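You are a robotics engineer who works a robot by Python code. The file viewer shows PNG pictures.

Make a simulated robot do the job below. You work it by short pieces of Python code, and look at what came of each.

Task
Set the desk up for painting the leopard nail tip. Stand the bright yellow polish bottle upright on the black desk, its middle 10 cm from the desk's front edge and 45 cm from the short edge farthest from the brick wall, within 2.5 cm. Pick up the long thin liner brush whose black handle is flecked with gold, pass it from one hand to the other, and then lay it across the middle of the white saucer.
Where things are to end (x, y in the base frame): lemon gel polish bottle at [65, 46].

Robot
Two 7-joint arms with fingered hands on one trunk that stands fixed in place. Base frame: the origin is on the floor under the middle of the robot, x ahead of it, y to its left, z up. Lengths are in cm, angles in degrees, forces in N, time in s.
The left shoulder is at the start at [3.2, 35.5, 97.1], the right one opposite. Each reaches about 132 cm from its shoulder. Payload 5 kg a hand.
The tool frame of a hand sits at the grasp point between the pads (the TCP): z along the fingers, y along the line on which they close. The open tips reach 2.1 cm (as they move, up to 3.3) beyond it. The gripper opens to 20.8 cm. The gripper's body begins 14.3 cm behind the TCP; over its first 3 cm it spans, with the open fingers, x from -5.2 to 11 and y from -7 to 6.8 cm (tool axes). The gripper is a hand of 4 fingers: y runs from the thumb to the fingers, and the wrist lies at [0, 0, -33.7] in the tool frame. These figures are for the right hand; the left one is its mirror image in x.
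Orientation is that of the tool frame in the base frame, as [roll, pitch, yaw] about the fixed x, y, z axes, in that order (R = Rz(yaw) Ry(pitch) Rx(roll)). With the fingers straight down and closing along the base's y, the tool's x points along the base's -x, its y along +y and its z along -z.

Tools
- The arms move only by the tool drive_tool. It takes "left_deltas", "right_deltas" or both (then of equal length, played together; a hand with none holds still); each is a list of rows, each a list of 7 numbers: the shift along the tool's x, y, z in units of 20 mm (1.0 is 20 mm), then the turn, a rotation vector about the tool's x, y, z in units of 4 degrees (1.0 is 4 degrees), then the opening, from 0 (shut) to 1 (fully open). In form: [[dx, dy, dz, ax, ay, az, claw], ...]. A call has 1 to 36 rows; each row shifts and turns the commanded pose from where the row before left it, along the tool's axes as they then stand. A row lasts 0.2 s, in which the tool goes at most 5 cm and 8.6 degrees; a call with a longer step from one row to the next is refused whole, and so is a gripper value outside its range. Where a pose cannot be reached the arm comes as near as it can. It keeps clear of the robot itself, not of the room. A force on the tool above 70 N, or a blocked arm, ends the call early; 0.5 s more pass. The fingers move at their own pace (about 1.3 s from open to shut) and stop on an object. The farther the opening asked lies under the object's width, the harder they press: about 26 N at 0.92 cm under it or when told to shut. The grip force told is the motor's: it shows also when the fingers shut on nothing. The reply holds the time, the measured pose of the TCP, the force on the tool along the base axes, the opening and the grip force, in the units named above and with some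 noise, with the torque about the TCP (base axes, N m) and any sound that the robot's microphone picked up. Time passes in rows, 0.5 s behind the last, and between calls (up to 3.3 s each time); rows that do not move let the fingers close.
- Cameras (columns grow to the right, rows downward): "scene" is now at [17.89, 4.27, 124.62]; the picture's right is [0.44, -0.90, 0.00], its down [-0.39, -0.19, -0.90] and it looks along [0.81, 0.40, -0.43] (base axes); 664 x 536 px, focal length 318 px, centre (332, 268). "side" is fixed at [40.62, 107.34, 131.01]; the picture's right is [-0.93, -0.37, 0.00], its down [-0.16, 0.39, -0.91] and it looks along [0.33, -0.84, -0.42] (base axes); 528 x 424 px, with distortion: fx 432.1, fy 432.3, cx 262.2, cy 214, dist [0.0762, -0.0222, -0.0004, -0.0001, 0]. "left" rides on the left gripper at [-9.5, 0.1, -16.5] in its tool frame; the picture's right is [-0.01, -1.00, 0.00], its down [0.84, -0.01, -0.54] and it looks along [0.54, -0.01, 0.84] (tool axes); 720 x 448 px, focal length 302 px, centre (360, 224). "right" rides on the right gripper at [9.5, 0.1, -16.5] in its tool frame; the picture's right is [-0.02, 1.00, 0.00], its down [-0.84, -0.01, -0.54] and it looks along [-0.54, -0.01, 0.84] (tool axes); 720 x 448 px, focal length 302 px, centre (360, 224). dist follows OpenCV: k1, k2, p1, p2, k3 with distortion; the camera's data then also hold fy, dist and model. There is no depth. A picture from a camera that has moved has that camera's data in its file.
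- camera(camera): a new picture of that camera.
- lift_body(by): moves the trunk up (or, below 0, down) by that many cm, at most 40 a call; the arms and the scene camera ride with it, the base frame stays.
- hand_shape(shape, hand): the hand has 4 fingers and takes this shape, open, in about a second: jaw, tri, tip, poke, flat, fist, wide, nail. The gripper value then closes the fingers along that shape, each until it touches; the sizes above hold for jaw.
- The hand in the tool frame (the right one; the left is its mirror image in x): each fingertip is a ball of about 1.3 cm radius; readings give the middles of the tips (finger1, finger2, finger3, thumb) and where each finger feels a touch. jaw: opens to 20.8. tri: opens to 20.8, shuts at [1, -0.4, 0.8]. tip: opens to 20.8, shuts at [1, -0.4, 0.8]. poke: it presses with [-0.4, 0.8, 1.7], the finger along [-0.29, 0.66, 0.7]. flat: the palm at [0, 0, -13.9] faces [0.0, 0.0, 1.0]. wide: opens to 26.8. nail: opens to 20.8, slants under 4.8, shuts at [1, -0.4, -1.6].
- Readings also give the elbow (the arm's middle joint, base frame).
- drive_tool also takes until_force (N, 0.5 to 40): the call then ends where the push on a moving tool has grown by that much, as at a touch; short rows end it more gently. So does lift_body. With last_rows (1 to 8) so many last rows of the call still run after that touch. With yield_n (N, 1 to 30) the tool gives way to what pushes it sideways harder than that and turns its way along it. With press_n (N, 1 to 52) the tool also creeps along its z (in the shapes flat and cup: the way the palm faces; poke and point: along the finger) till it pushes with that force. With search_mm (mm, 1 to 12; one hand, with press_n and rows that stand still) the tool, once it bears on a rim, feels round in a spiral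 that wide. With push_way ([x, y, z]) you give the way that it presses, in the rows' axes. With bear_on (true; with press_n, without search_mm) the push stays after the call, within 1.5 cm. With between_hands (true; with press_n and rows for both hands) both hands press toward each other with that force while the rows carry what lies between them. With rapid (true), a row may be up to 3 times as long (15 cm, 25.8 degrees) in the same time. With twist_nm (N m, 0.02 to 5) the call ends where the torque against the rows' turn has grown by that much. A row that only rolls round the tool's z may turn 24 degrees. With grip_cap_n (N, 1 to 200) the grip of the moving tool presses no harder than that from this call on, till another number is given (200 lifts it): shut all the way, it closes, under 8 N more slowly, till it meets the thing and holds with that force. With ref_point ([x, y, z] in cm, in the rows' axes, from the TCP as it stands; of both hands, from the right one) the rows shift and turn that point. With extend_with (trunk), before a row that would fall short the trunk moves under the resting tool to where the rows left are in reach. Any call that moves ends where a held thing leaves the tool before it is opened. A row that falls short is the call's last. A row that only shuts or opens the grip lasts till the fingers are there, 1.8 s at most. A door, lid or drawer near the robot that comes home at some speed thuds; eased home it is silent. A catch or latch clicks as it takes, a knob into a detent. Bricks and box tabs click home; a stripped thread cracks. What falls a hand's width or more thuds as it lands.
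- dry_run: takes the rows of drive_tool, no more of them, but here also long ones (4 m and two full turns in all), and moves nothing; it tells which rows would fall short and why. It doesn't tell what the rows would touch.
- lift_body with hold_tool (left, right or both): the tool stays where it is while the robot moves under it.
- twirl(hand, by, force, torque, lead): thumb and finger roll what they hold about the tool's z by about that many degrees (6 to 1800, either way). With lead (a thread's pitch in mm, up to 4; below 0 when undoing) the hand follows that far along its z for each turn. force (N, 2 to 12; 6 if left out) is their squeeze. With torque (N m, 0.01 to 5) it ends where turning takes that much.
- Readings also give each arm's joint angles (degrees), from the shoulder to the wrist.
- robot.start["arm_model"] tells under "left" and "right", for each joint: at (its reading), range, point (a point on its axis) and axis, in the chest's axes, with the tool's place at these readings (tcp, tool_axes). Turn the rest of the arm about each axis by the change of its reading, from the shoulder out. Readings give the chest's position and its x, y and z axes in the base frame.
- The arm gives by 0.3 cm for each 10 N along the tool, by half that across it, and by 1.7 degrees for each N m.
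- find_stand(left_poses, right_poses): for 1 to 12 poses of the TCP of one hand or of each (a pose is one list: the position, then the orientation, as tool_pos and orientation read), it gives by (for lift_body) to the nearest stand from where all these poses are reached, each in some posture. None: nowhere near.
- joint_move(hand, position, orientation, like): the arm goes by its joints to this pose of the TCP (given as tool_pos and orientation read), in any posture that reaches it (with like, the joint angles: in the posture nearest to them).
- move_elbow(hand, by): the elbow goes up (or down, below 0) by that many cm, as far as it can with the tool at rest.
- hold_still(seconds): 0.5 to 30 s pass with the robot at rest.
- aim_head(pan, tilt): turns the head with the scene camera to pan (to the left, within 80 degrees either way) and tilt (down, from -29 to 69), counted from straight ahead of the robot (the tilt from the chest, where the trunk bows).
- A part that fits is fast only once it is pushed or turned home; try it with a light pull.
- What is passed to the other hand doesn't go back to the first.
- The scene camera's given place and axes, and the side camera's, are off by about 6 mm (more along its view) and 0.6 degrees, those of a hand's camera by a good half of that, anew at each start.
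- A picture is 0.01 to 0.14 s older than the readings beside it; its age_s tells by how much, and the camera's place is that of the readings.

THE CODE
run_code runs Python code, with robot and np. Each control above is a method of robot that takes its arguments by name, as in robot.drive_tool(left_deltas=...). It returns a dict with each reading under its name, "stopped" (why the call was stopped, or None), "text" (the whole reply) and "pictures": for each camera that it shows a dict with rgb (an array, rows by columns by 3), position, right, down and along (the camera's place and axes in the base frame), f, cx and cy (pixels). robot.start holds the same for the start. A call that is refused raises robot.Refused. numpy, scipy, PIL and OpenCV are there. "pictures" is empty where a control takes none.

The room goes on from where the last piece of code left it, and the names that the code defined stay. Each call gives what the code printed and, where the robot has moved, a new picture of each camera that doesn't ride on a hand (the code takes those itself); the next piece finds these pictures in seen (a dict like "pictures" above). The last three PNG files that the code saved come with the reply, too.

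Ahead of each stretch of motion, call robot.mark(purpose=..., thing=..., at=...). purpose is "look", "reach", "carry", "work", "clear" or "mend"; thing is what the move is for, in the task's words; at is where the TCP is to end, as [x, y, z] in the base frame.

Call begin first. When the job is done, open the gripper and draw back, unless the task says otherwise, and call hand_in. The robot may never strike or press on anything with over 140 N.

Request:
begin()

```text
The code runs in /workdir/runs/start0.
time_s: 0.0
left_tool_pos: [51.69, 43.36, 111.75]
left_orientation: [180.0, 0.0, -161.1]
left_wrist_force: [0.2, 0.1, 0.8]
left_moment: [0.04, -0.03, 0.03]
left_opening: 20.78
left_grasp_force: 0.0
left_shape: jaw
left_fingertips: [[-2.81, 11.67, 0.84], [2.89, 11.76, 0.82], [2.91, -11.8, 0.78], [-2.83, -11.72, 0.75]]
left_joint angles: [-3.7, 141.4, 32.4, 99.9, -35.9, 95.8, -39.6]
left_elbow: [10.92, 65.78, 137.41]
right_tool_pos: [67.44, -0.06, 117.6]
right_orientation: [-180.0, -0.1, -161.1]
right_wrist_force: [0.3, 0.7, 0.2]
right_moment: [-0.03, -0.01, 0.01]
right_opening: 20.8
right_grasp_force: 0.1
right_shape: jaw
right_fingertips: [[2.87, 11.53, 0.84], [-3.06, 11.62, 0.92], [-2.88, -11.57, 0.87], [2.87, -11.71, 0.84]]
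right_joint angles: [132.1, 2.1, -88.3, 52.2, 121.5, -115.2, -51.0]
right_elbow: [42.86, -33.69, 129.4]
trunk travel left (down, up): [-35.0, 27.1]
chest position: [1.24, -0.01, 97.14]
chest axes: [[0.9988, 0.0, -0.0481], [0.0, 1.0, 0.0], [0.0481, 0.0, 0.9988]]
head pan, tilt: [26.0, 25.5]
at 0 s; pictures: scene, side
```

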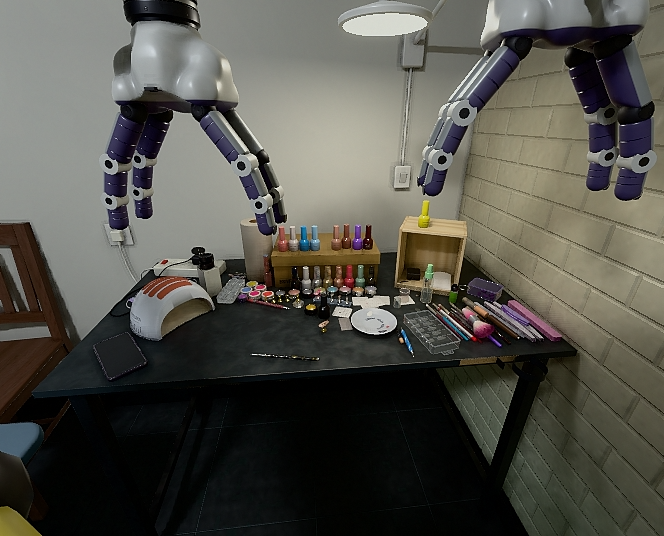

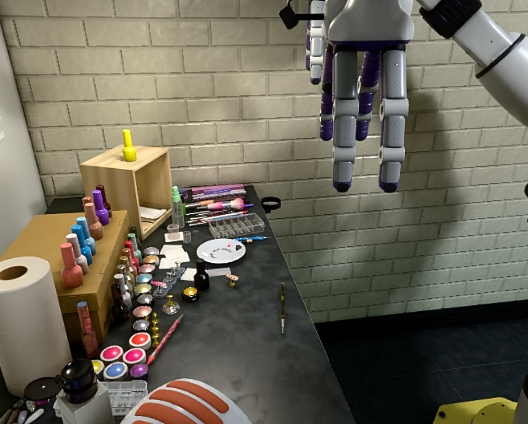

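```python
import numpy as np, cv2, json
from PIL import Image
print(robot.start.keys())
for k,v in robot.start.items():
    if k not in ('pictures','text'):
        print(k, v)
for k,p in robot.start['pictures'].items():
    print(k, {a:b for a,b in p.items() if a!='rgb'}, p['rgb'].shape)
def save(p,name,box=None,s=3):
    im=p['rgb'] if isinstance(p,dict) else p
    if box: im=im[box[1]:box[3],box[0]:box[2]]
    im=cv2.resize(im,None,fx=s,fy=s,interpolation=cv2.INTER_CUBIC)
    Image.fromarray(im).save(name)
P0=robot.start['pictures']
save(P0['scene'],'a.png',(200,180,600,400),4)
save(P0['side'],'b.png',(0,100,380,424),4)
```

```text
dict_keys(['stopped', 'text', 'time_s', 'left_tool_pos', 'left_orientation', 'left_wrist_force', 'left_moment', 'left_opening', 'left_grasp_force', 'left_shape', 'left_fingertips', 'left_joint angles', 'left_elbow', 'right_tool_pos', 'right_orientation', 'right_wrist_force', 'right_moment', 'right_opening', 'right_grasp_force', 'right_shape', 'right_fingertips', 'right_joint angles', 'right_elbow', 'trunk travel left (down, up)', 'chest position', 'chest axes', 'head pan, tilt', 'pictures', 'arm_model'])
stopped None
time_s 0.0
left_tool_pos [51.69, 43.36, 111.75]
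left_orientation [180.0, 0.0, -161.1]
left_wrist_force [0.2, 0.1, 0.8]
left_moment [0.04, -0.03, 0.03]
left_opening 20.78
left_grasp_force 0.0
left_shape jaw
left_fingertips [[-2.81, 11.67, 0.84], [2.89, 11.76, 0.82], [2.91, -11.8, 0.78], [-2.83, -11.72, 0.75]]
left_joint angles [-3.7, 141.4, 32.4, 99.9, -35.9, 95.8, -39.6]
left_elbow [10.92, 65.78, 137.41]
right_tool_pos [67.44, -0.06, 117.6]
right_orientation [-180.0, -0.1, -161.1]
right_wrist_force [0.3, 0.7, 0.2]
right_moment [-0.03, -0.01, 0.01]
right_opening 20.8
right_grasp_force 0.1
right_shape jaw
right_fingertips [[2.87, 11.53, 0.84], [-3.06, 11.62, 0.92], [-2.88, -11.57, 0.87], [2.87, -11.71, 0.84]]
right_joint angles [132.1, 2.1, -88.3, 52.2, 121.5, -115.2, -51.0]
right_elbow [42.86, -33.69, 129.4]
trunk travel left (down, up) [-35.0, 27.1]
chest position [1.24, -0.01, 97.14]
chest axes [[0.9988, 0.0, -0.0481], [0.0, 1.0, 0.0], [0.0481, 0.0, 0.9988]]
head pan, tilt [26.0, 25.5]
arm_model {'left': {'at': [-3.7, 141.38, 32.44, 99.87, -35.93, 95.8, -39.64], 'range': [[-66.0, 170.0], [-23.0, 147.0], [-147.0, 147.0], [2.0, 144.0], [-164.0, 164.0], [-115.0, 115.0], [-172.0, 172.0]], 'point': [[2.0, 26.86, 0.0], [2.0, 35.53, 0.0], [2.77, 45.07, 11.92], [7.78, 65.78, 40.77], [21.2, 59.97, 45.94], [48.14, 43.35, 50.48], [48.41, 43.35, 44.98]], 'axis': [[0.0, -1.0, 0.0], [0.9979, 0.0, -0.0645], [-0.0504, -0.6241, -0.7797], [0.5013, 0.6594, -0.5603], [-0.8424, 0.5198, -0.1418], [0.5219, 0.8526, 0.0252], [-0.0482, 0.0, 0.9988]], 'slides': [False, False, False, False, False, False, False], 'tcp': [49.77, 43.34, 16.8], 'tool_axes': [[-0.9452, -0.3233, -0.0456], [-0.3229, 0.9463, -0.0156], [0.0482, 0.0, -0.9988]]}, 'right': {'at': [132.15, 2.14, -88.29, 52.23, 121.5, -115.16, -50.96], 'range': [[-66.0, 170.0], [-23.0, 147.0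], [-147.0, 147.0], [2.0, 144.0], [-164.0, 164.0], [-115.0, 115.0], [-172.0, 172.0]], 'point': [[2.0, -26.86, 0.0], [2.0, -35.53, 0.0], [13.33, -36.1, 10.25], [39.79, -33.72, 34.35], [48.87, -24.56, 42.95], [63.58, -0.04, 57.28], [63.85, -0.04, 51.79]], 'axis': [[0.0, -1.0, 0.0], [0.671, 0.0, -0.7415], [0.7409, -0.0373, 0.6705], [-0.6715, -0.0298, 0.7404], [0.4599, 0.7667, 0.448], [0.8462, -0.5313, 0.0405], [0.048, 0.0002, -0.9988]], 'slides': [False, False, False, False, False, False, False], 'tcp': [65.2, -0.03, 23.6], 'tool_axes': [[-0.9452, -0.3233, -0.0455], [-0.323, 0.9463, -0.0153], [0.048, 0.0002, -0.9988]]}}
scene {'position': array([ 17.89,   4.27, 124.62]), 'right': array([ 0.4386, -0.8987,  0.    ]), 'down': array([-0.3872, -0.189 , -0.9024]), 'along': array([ 0.811 ,  0.3958, -0.4308]), 'f': 317.8, 'cx': 332.0, 'cy': 268.0, 'age_s': 0.026} (536, 664, 3)
right {'position': array([ 58.57,  -2.94, 134.34]), 'right': array([-3.096e-01,  9.509e-01, -1.000e-04]), 'down': array([0.8014, 0.2611, 0.5381]), 'along': array([ 0.5118,  0.1665, -0.8429]), 'f': 301.8, 'cx': 360.0, 'cy': 224.0, 'age_s': 0.043} (448, 720, 3)
left {'position': array([ 60.74,  46.76, 128.09]), 'right': array([ 3.361e-01, -9.418e-01,  2.000e-04]), 'down': array([-0.7942, -0.2833,  0.5375]), 'along': array([-0.5062, -0.1809, -0.8432]), 'f': 301.8, 'cx': 360.0, 'cy': 224.0, 'age_s': 0.025} (448, 720, 3)
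side {'position': array([ 40.62, 107.34, 131.01]), 'right': array([-0.9291, -0.3697,  0.    ]), 'down': array([-0.1571,  0.3948, -0.9052]), 'along': array([ 0.3347, -0.8411, -0.425 ]), 'f': 432.1, 'cx': 262.2, 'cy': 214.0, 'fy': 432.3, 'dist': array([ 0.0762, -0.0222, -0.0004, -0.0001,  0.    ]), 'model': 'radial', 'age_s': 0.078} (424, 528, 3)
at 0 s; pictures: a.png, b.png
```

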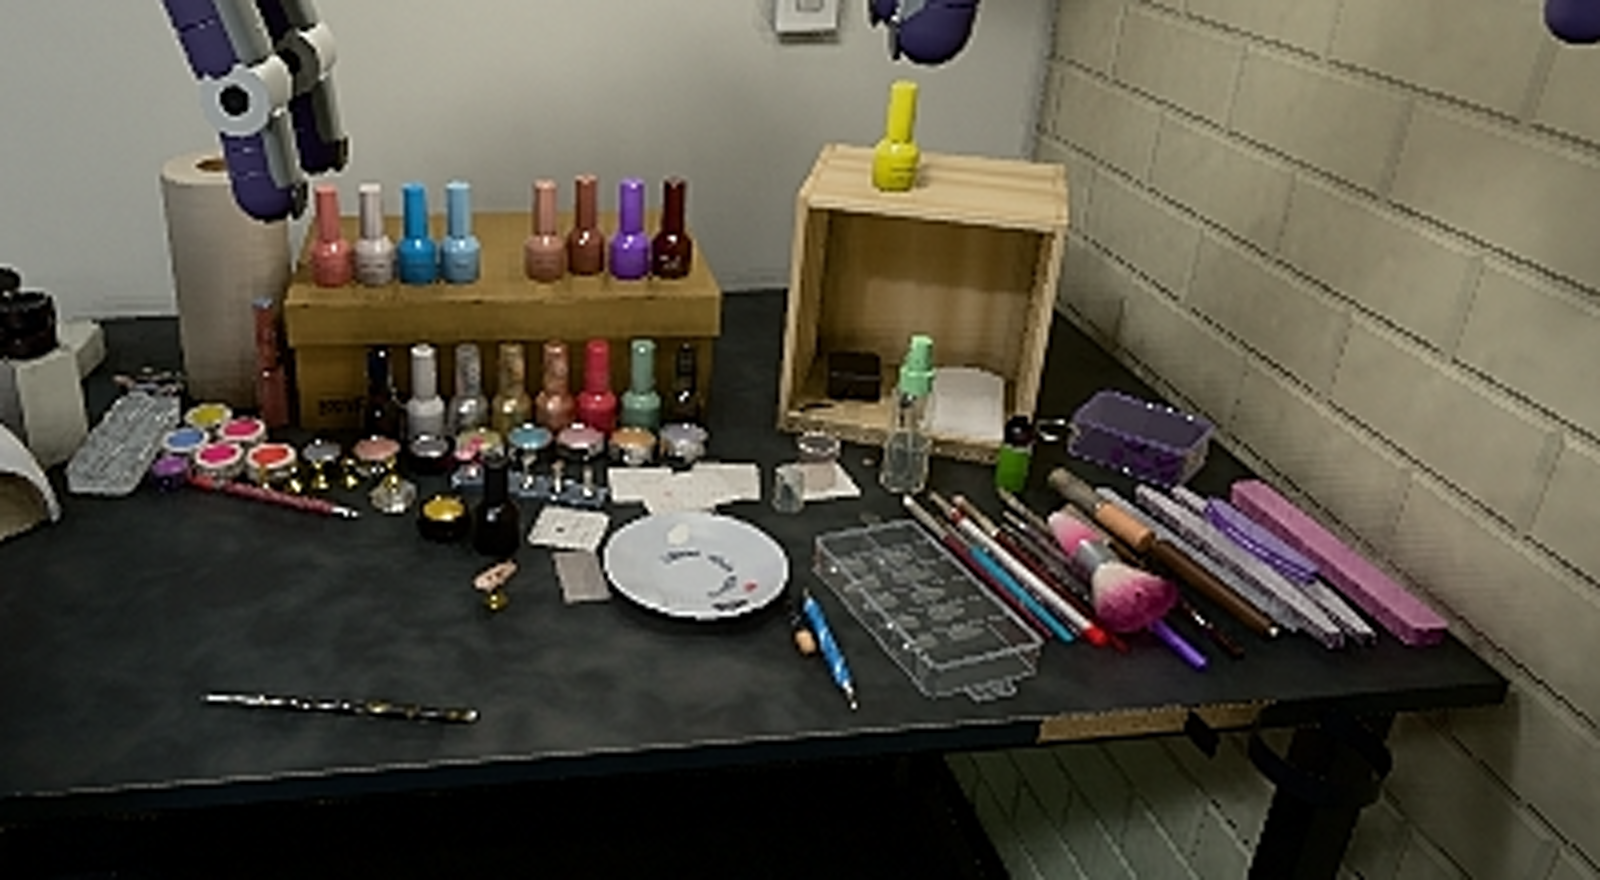

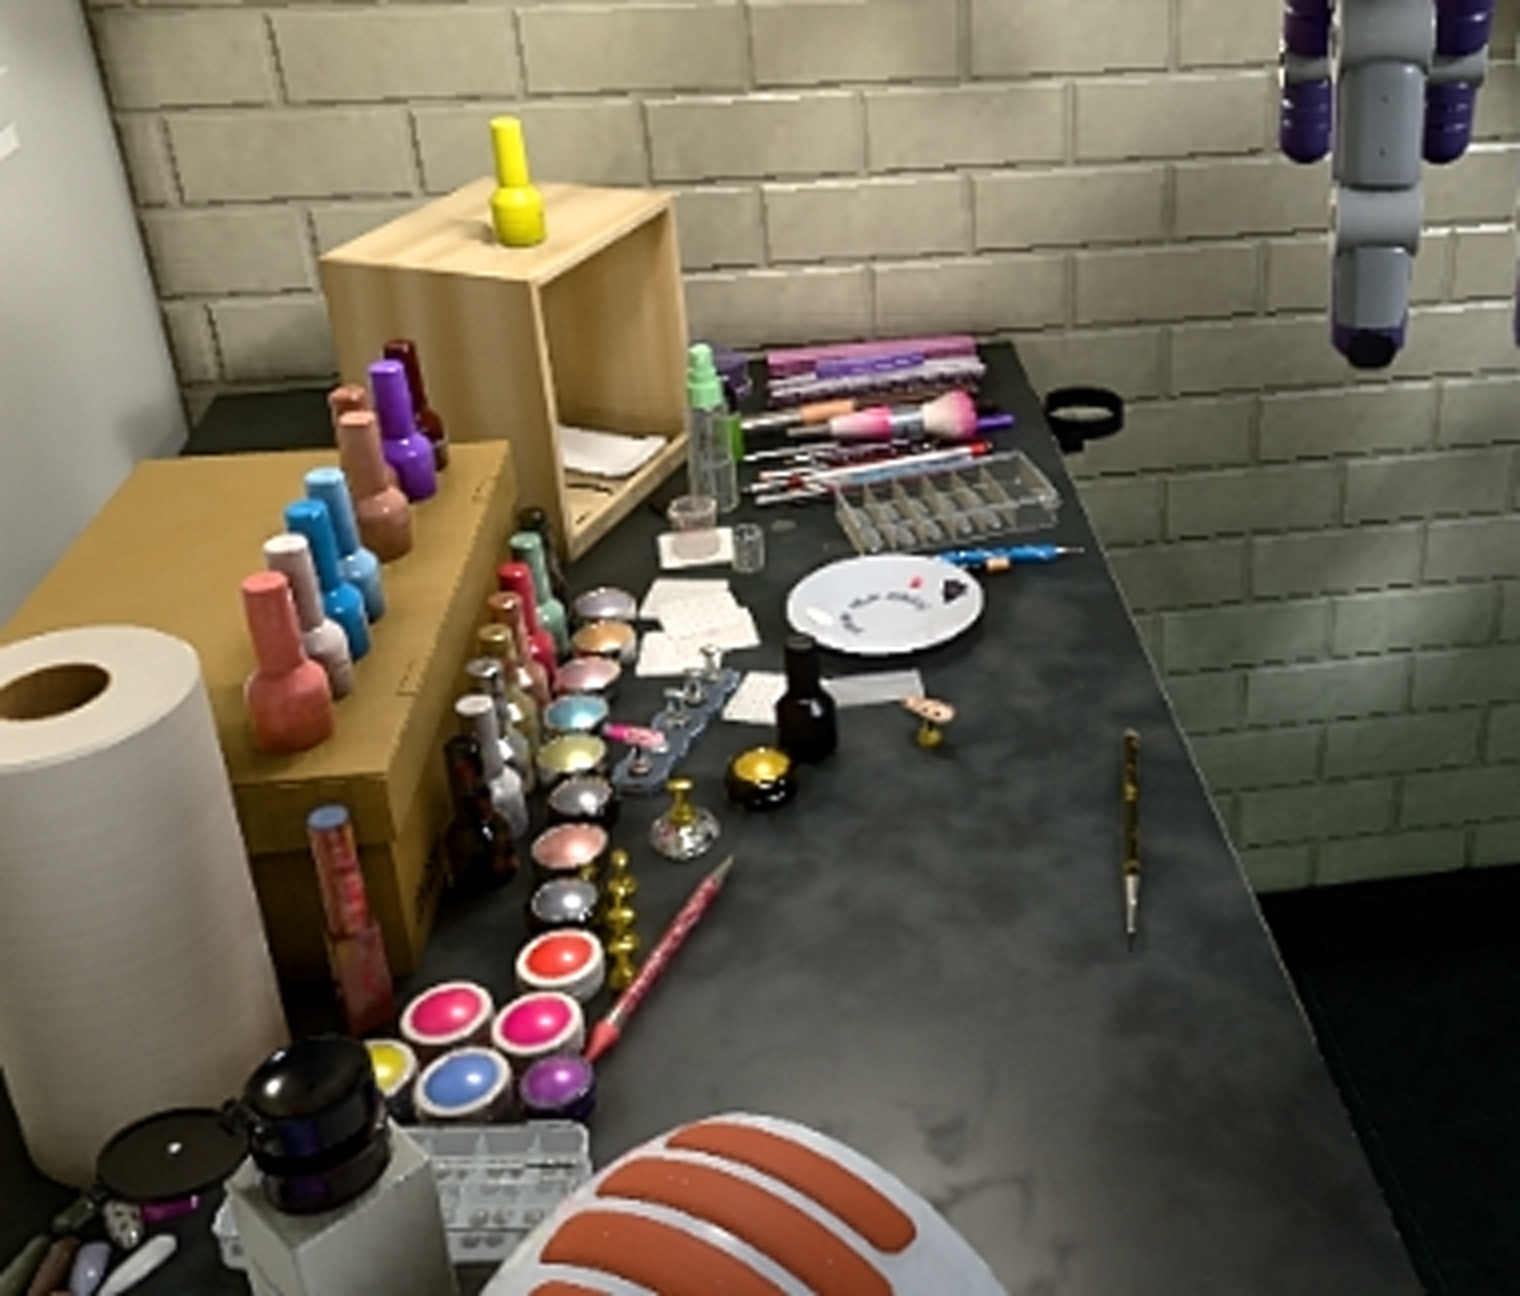

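```python
save(P0['right'],'a.png',None,2)
save(P0['left'],'b.png',None,2)
def ray(p,u,v):
    if 'dist' in p:
        K=np.array([[p['f'],0,p['cx']],[0,p.get('fy',p['f']),p['cy']],[0,0,1]])
        x,y=cv2.undistortPoints(np.array([[[u,v]]],float),K,np.array(p['dist'],float))[0,0]
    else:
        x=(u-p['cx'])/p['f'];y=(v-p['cy'])/p['f']
    d=x*np.array(p['right'])+y*np.array(p['down'])+np.array(p['along'])
    return np.array(p['position'],float),d/np.linalg.norm(d)
def tri(*obs):
    A=np.zeros((3,3));b=np.zeros(3);rs=[]
    for p,u,v in obs:
        o,d=ray(p,u,v);M=np.eye(3)-np.outer(d,d);A+=M;b+=M@o;rs.append((o,M))
    X=np.linalg.solve(A,b)
    return X.round(2),[round(float(np.linalg.norm(M@(X-o))),2) for o,M in rs]
def onz(p,u,v,z):
    o,d=ray(p,u,v);return (o+d*(z-o[2])/d[2]).round(2)
def proj(p,X):
    X=np.array(X,float)-p['position']
    c=np.array([X@p['right'],X@p['down'],X@p['along']])
    x,y=c[:2]/c[2]
    if 'dist' in p:
        k1,k2,p1,p2,k3=p['dist'];r2=x*x+y*y
        s=1+k1*r2+k2*r2*r2+k3*r2**3
        x,y=x*s+2*p1*x*y+p2*(r2+2*x*x),y*s+p1*(r2+2*y*y)+2*p2*x*y
    return np.array([p['cx']+p['f']*x,p['cy']+p.get('fy',p['f'])*y])
S,D=P0['scene'],P0['side']
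sc=lambda x,y:(S,200+x/4-.375,180+y/4-.375)
sd=lambda x,y:(D,0+x/4-.375,100+y/4-.375)
print('bottle top',tri(sc(903,84),sd(506,121)))
print('bottle base',tri(sc(895,184),sd(520,238)))
print('brush end',tri(sc(479,716),sd(1131,732)))
print('brush ferr tip',tri(sc(204,698),sd(1131,935)))
print('saucer',tri(sc(696,563),sd(885,603)))
print('blue tip',tri(sc(855,708),sd(1082,550)))
print('desk corner',tri(sc(1506,682),sd(1012,343)))
print('spray top',tri(sc(921,338),sd(701,347)))
print('box corner FL',tri(sc(800,192),sd(535,280)))
print('box corner FR',tri(sc(1068,222),sd(675,194)))
print('box corner BL',tri(sc(826,146),sd(322,260)))
print('black bottle top',tri(sc(494,452),sd(799,640)))
print('leopard',tri(sc(495,575),sd(930,710)))
```

```text
bottle top (array([111.84,  19.99, 103.16]), [0.55, 0.55])
bottle base (array([112.26,  19.71,  95.5 ]), [0.49, 0.49])
brush end (array([66.13, 30.84, 76.24]), [0.16, 0.16])
brush ferr tip (array([60.94, 45.87, 75.75]), [0.06, 0.06])
saucer (array([84.41, 24.58, 77.07]), [0.3, 0.3])
blue tip (array([76.03, 12.25, 76.32]), [0.28, 0.28])
desk corner (array([ 95.11, -21.03,  76.11]), [0.37, 0.37])
spray top (array([102.51,  14.98,  87.73]), [0.44, 0.44])
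box corner FL (array([106.86,  25.53,  95.44]), [0.3, 0.3])
box corner FR (array([108.69,   7.25,  95.51]), [0.42, 0.42])
box corner BL (array([121.42,  27.19,  95.11]), [0.52, 0.52])
black bottle top (array([82.46, 38.32, 82.73]), [0.14, 0.14])
leopard (array([76.38, 35.14, 77.81]), [0.16, 0.16])
at 0 s; pictures: a.png, b.png
```

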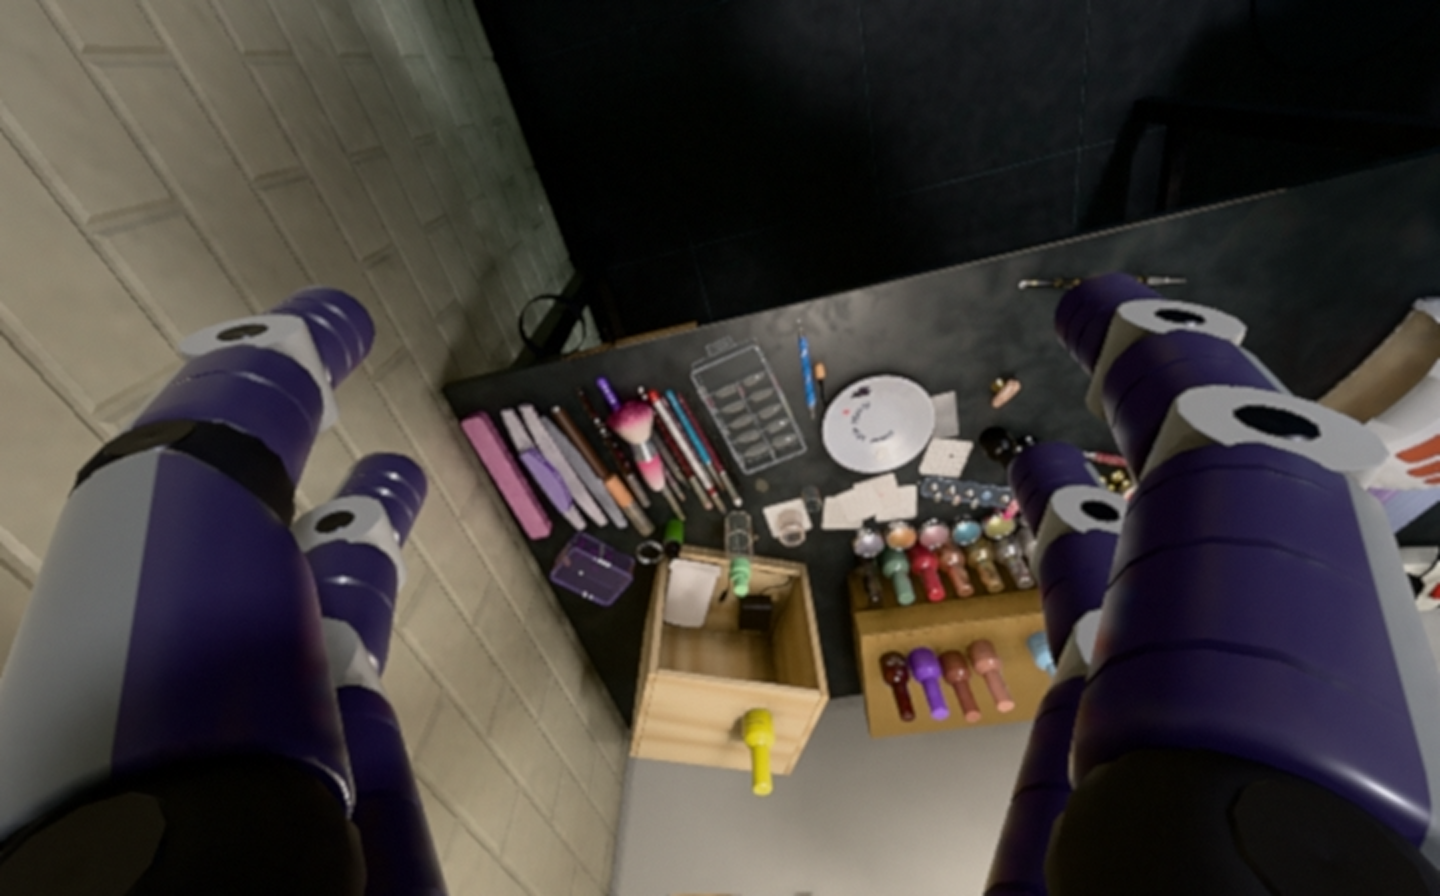

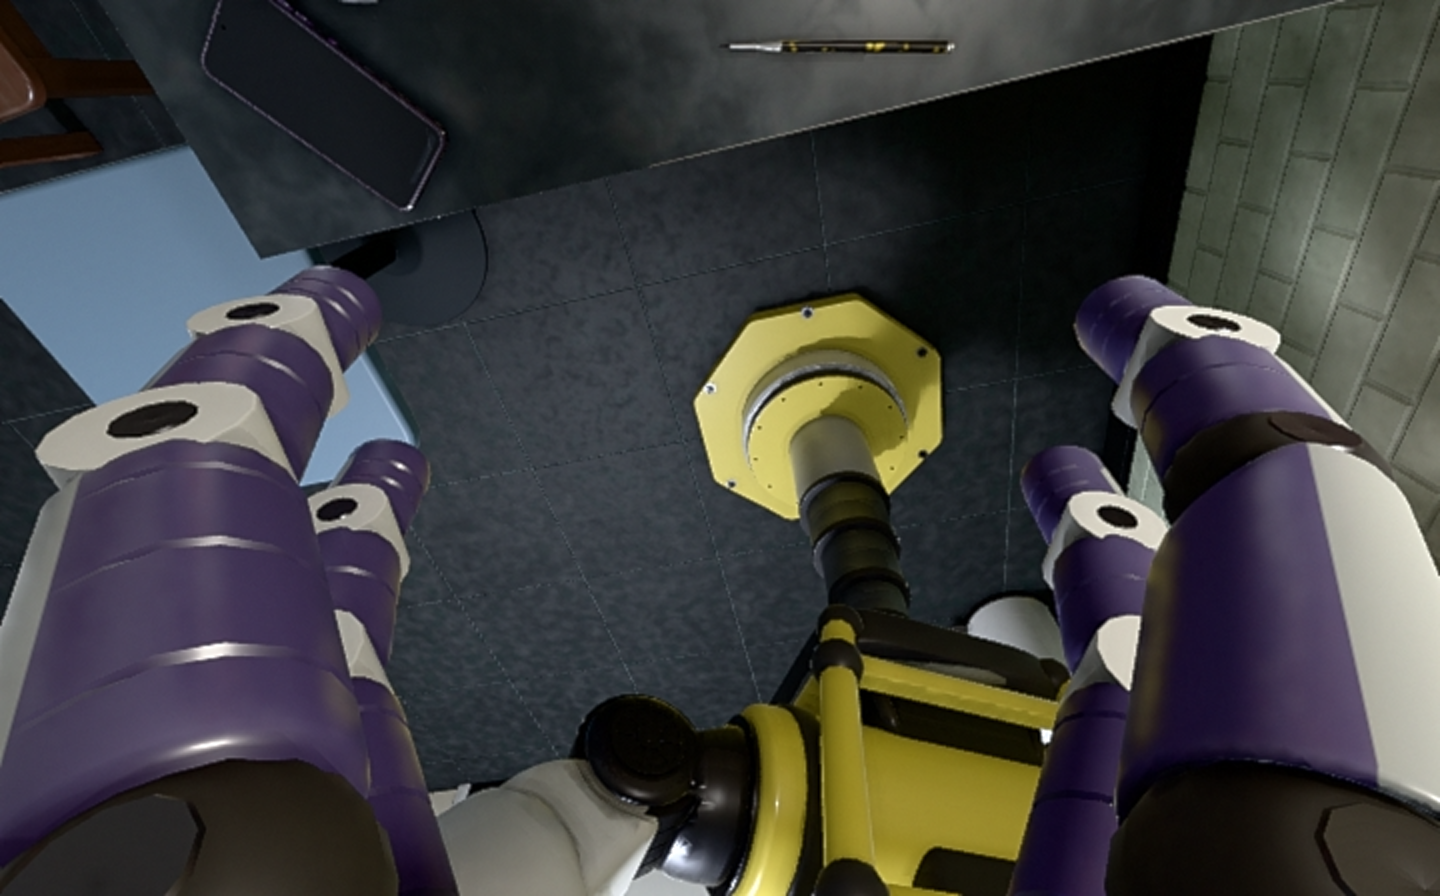

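```python
R0,L0=P0['right'],P0['left']
save(R0,'a.png',(200,110,620,420),4)
save(L0,'b.png',(80,0,680,150),3)
save(S,'c.png',(0,230,340,430),5)
```

```text
at 0 s; pictures: a.png, b.png, c.png
```

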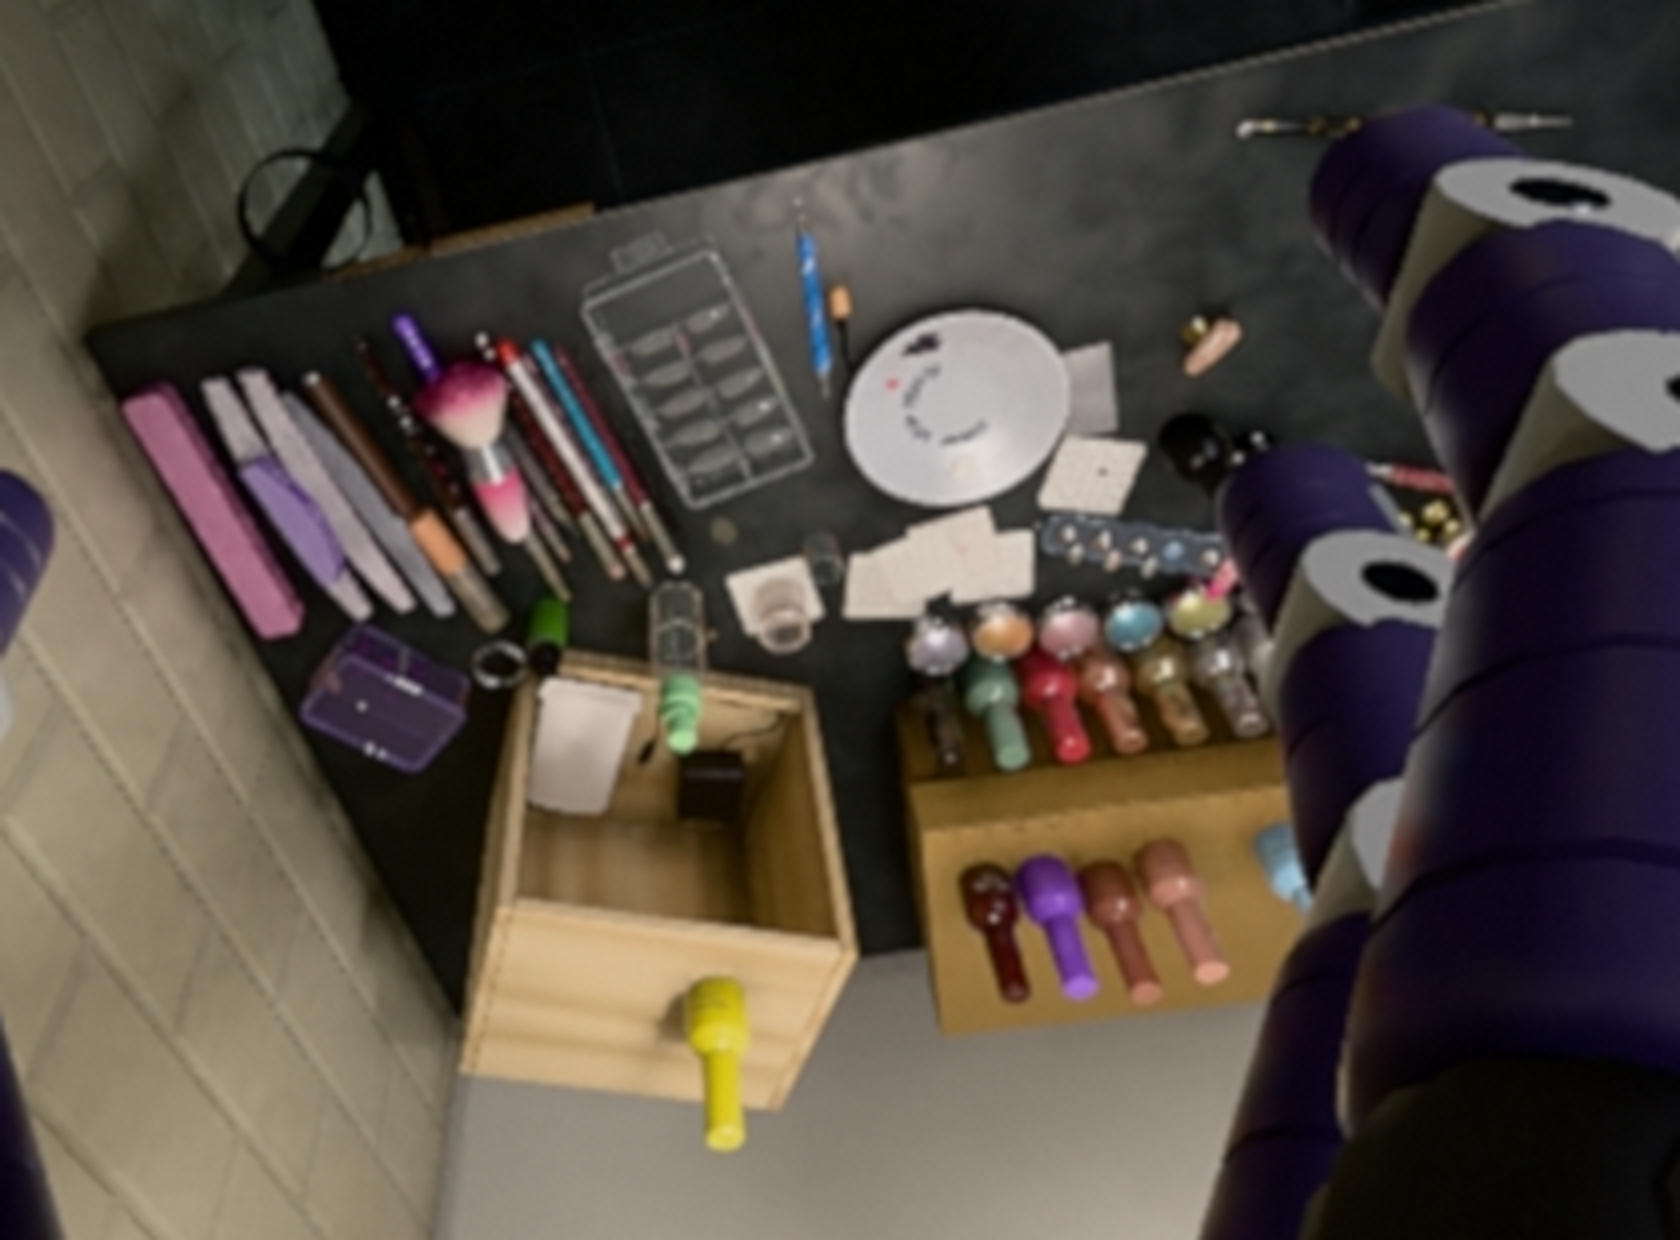

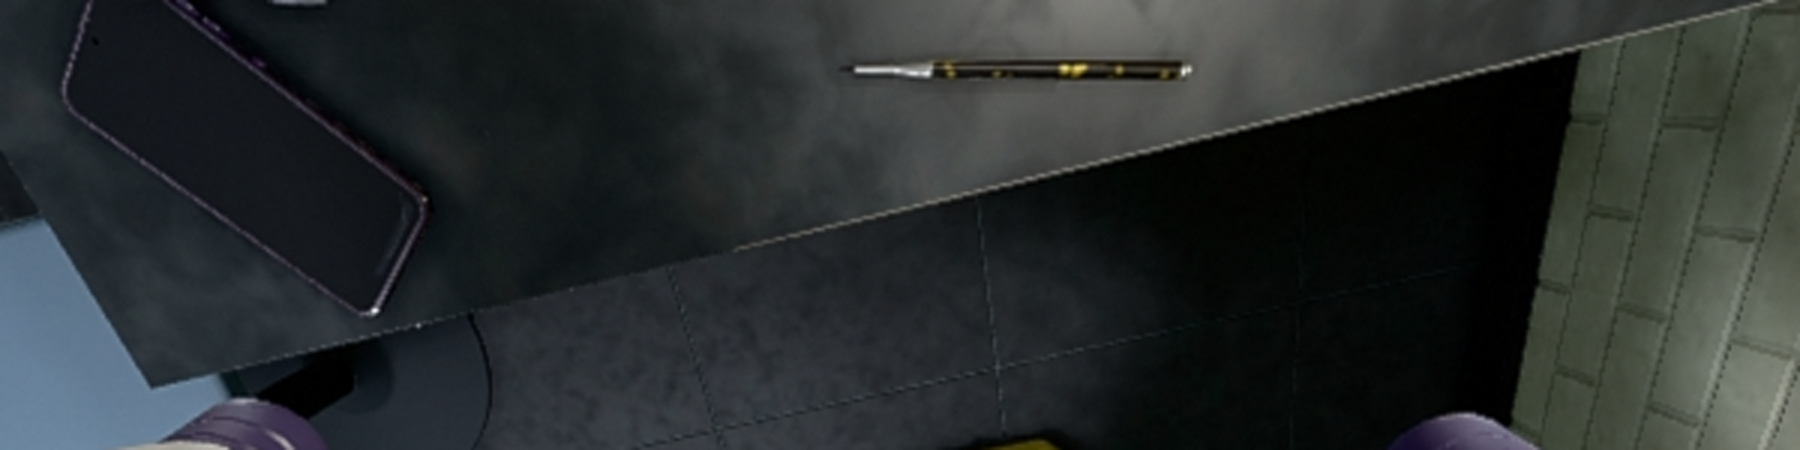

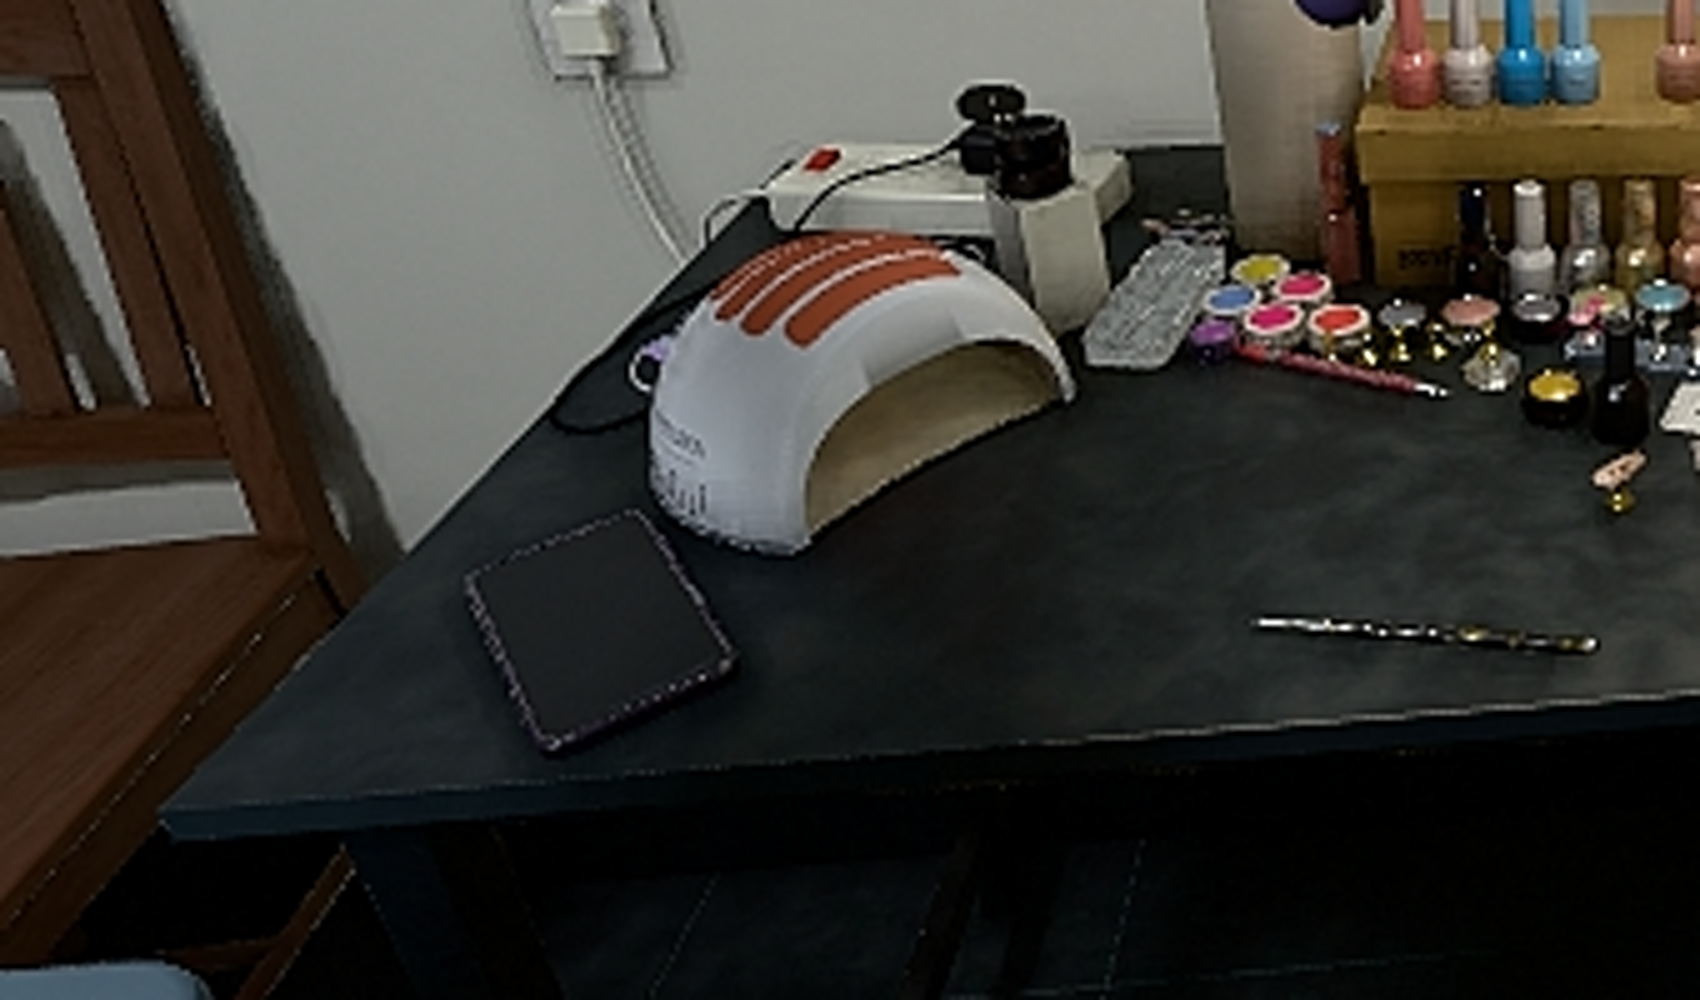

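```python
from scipy.optimize import least_squares
from scipy.spatial.transform import Rotation as Rot
def cv_(x,y,x0,y0,s): return (x0+(x+.5)/s-.5, y0+(y+.5)/s-.5)
s_=lambda x,y:('S0',)+cv_(x,y,200,180,4)
d_=lambda x,y:('D0',)+cv_(x,y,0,100,4)
r_=lambda x,y:('R0',)+cv_(x,y,200,110,4)
l_=lambda x,y:('L0',)+cv_(x,y,80,0,3)
s2=lambda x,y:('S0',)+cv_(x,y,0,230,5)
PICS={'S0':(S,'scene'),'D0':(D,'side'),'R0':(R0,'right'),'L0':(L0,'left')}
OBS={
'btop':[s_(903,85),d_(506,122),r_(725,1136)],
'brush_end':[s_(479,716),d_(1131,731),r_(1240,129),l_(1192,70)],
'brush_ferr':[s_(204,698),d_(1131,934),r_(1572,123),l_(853,70)],
'brush_gold':[s_(376,709),l_(1072,70),d_(1131,790)],
'saucer':[s_(696,564),d_(885,603),r_(958,407)],
'bluetip':[s_(855,708),d_(1082,550),r_(799,202)],
'deskR':[s_(1506,682),d_(1012,343),r_(88,331)],
'deskL':[s2(160,812),l_(153,387)],
'spray':[s_(921,339),d_(701,348),r_(682,740)],
'boxFL':[s_(800,192),d_(535,280),r_(856,955)],
'boxFR':[s_(1068,222),d_(675,194),r_(497,908)],
'boxBL':[s_(826,146),d_(322,260),r_(779,1108)],
'boxBR':[s_(1065,166),r_(461,1072)],
'leopard':[s_(495,575),d_(930,710),r_(1212,346)],
'reddot':[s_(751,586),d_(916,582),r_(892,384)],
'blackdot':[s_(732,604),d_(955,590),r_(922,344)],
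'purple':[s_(632,181),d_(386,365),r_(1080,988)],
'pink':[s_(545,183),d_(356,416),r_(1212,971)],
'darkred':[s_(675,179),d_(399,344),r_(1016,992)],
'mint':[s_(644,343),d_(524,539),r_(1014,758)],
'red':[s_(598,343),d_(514,567),r_(1073,750)],
'phone1':[s2(549,746),l_(372,314)],
'phone2':[s2(735,660),l_(428,201)],
'phone3':[s2(466,580),l_(66,101)],
'orange':[s_(805,641),d_(997,565),r_(840,302)],
}
CAMS=['scene','side','right','left']
SIG={'scene':(0.5,0.5),'side':(0.5,0.5),'right':(0.3,0.3),'left':(0.3,0.3)}
def corr(p,c):
    B=np.array([p['right'],p['down'],p['along']],float).T
    U,_,Vt=np.linalg.svd(B);B=U@Vt
    q=dict(p);q['position']=np.array(p['position'])+B@c[:3]
    B2=B@Rot.from_rotvec(np.radians(c[3:])).as_matrix()
    q['right'],q['down'],q['along']=B2.T
    return q
def BA(extra=None,verbose=True):
    names=list(OBS)
    X0=[tri(*[(PICS[o[0]][0],o[1],o[2]) for o in OBS[n]])[0] for n in names]
    x0=np.r_[np.zeros(24),np.ravel(X0)]
    def f(x):
        C={c:x[6*i:6*i+6] for i,c in enumerate(CAMS)}
        Q={k:corr(p,C[c]) for k,(p,c) in PICS.items()}
        X={n:x[24+3*i:27+3*i] for i,n in enumerate(names)}
        r=[]
        for c in CAMS: r+=list(C[c][:3]/SIG[c][0])+list(C[c][3:]/SIG[c][1])
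        for n in names:
            for o in OBS[n]: r+=list((proj(Q[o[0]],X[n])-o[1:3])/(o[3] if len(o)>3 else 0.5))
        if extra: r+=extra(X,Q)
        return np.array(r)
    s=least_squares(f,x0,loss='soft_l1',f_scale=2)
    x=s.x
    C={c:x[6*i:6*i+6] for i,c in enumerate(CAMS)}
    Q={k:corr(p,C[c]) for k,(p,c) in PICS.items()}
    X={n:x[24+3*i:27+3*i] for i,n in enumerate(names)}
    if verbose:
        for c in CAMS: print(c,C[c].round(2))
        for n in names: print(n,X[n].round(2),[np.round(np.linalg.norm(proj(Q[o[0]],X[n])-o[1:3]),1).item() for o in OBS[n]])
    return C,Q,X
def ex(X,Q):
    return [(X['deskR'][2]-X['deskL'][2])/.1,(X['brush_end'][2]-X['deskL'][2]-.4)/.1,(X['brush_ferr'][2]-X['deskL'][2]-.4)/.15,(X['boxFL'][2]-X['boxFR'][2])/.1,(X['boxFL'][2]-X['boxBL'][2])/.1,(X['boxFL'][2]-X['boxBR'][2])/.1]
C,Q,X=BA(ex)
e=X['deskR']-X['deskL'];print(np.linalg.norm(e));e[2]=0;e/=np.linalg.norm(e);n=np.array([-e[1],e[0],0])
print(e,n,np.degrees(np.arctan2(n[1],n[0])),X['deskL']+45*e+10*n)
```

```text
scene [ 0.3  -0.05 -0.62  0.41  0.14  0.28]
side [-0.36  0.17  0.11 -0.14 -0.2   0.41]
right [ 0.15  0.17  0.17 -0.08  0.19  0.01]
left [ 0.02  0.19  0.09 -0.17 -0.02  0.06]
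btop [113.15  19.43 103.13] [0.4, 0.2, 0.2]
brush_end [67.05 31.04 75.79] [0.1, 0.3, 0.2, 0.1]
brush_ferr [61.65 46.4  75.65] [0.8, 0.3, 0.5, 0.4]
brush_gold [65.09 36.52 76.  ] [0.7, 0.2, 0.5]
saucer [85.35 24.53 76.68] [0.2, 0.6, 0.6]
bluetip [77.21 11.97 75.65] [0.4, 0.2, 0.3]
deskR [ 96.27 -21.97  75.33] [0.3, 0.8, 0.5]
deskL [33.84 79.15 75.33] [0.3, 0.2]
spray [103.84  14.53  87.4 ] [0.3, 0.1, 0.2]
boxFL [108.07  25.25  95.38] [0.7, 0.5, 0.4]
boxFR [110.11   6.6   95.38] [0.2, 0.4, 0.4]
boxBL [122.78  26.84  95.33] [0.6, 0.3, 0.4]
boxBR [124.89   8.21  95.36] [0.6, 0.3]
leopard [77.32 35.28 77.49] [0.6, 0.3, 0.2]
reddot [85.25 20.65 76.19] [0.1, 0.1, 0.1]
blackdot [82.36 21.05 76.47] [0.3, 0.3, 0.1]
purple [107.91  38.52  94.73] [0.1, 0.1, 0.0]
pink [104.54  44.6   94.69] [0.2, 0.3, 0.3]
darkred [109.55  35.55  94.64] [0.5, 0.1, 0.4]
mint [103.17  35.36  83.26] [0.3, 0.1, 0.2]
red [101.49  38.45  83.3 ] [0.1, 0.2, 0.2]
phone1 [42.43 67.28 76.19] [0.3, 0.3]
phone2 [49.13 64.88 76.36] [0.1, 0.1]
phone3 [47.56 82.09 75.94] [0.1, 0.1]
orange [81.65 16.09 75.83] [0.2, 0.3, 0.2]
118.84299241243518
[ 0.52528491 -0.85092641  0.        ] [0.85092641 0.52528491 0.        ] 31.687425522583013 [65.98597661 46.11408727 75.33025934]
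at 0 s; pictures: none, as the robot has not moved
```

```python
save(S,'a.png',(300,0,520,220),5)
g=cv2.GaussianBlur(R0['rgb'].astype(np.float32).mean(2),(0,0),2)
im=np.clip((g-30)*3,0,255).astype(np.uint8)
g2=cv2.GaussianBlur(L0['rgb'].astype(np.float32).mean(2),(0,0),2)
im2=np.clip((g2-30)*2,0,255).astype(np.uint8)
save(np.vstack([im[80:300],im2[:200]]),'b.png',None,2)
def Rm(o): return Rot.from_euler('xyz',o,degrees=True).as_matrix()
def eul(R): return Rot.from_matrix(R).as_euler('xyz',degrees=True)
def frame(z,y):
    z=np.array(z,float);z/=np.linalg.norm(z);y=np.array(y,float);y-=z*(y@z);y/=np.linalg.norm(y)
    return np.array([np.cross(y,z),y,z]).T
def fr_pitch(az,dn,s=-1):
    a,d=np.radians([az,dn])
    return frame([np.cos(a)*np.cos(d),np.sin(a)*np.cos(d),-np.sin(d)],[-s*np.sin(a),s*np.cos(a),0])
print(Rm(robot.start['left_orientation']).round(2))
for dn in (25,35,45,55,65):
    R=fr_pitch(-8,dn)
    print(dn,R[:,0].round(2),robot.find_stand(left_poses=[[113,19.4,101]+list(eul(R))])['text'])
```

```text
[[-0.95 -0.32 -0.  ]
 [-0.32  0.95  0.  ]
 [-0.    0.   -1.  ]]
25 [ 0.42 -0.06  0.91] by: 0.0
35 [ 0.57 -0.08  0.82] by: 10.0
45 [ 0.7  -0.1   0.71] by: 20.0
55 [ 0.81 -0.11  0.57] by: None
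65 [ 0.9  -0.13  0.42] by: None
at 0 s; pictures: scene, side, a.png, b.png
```

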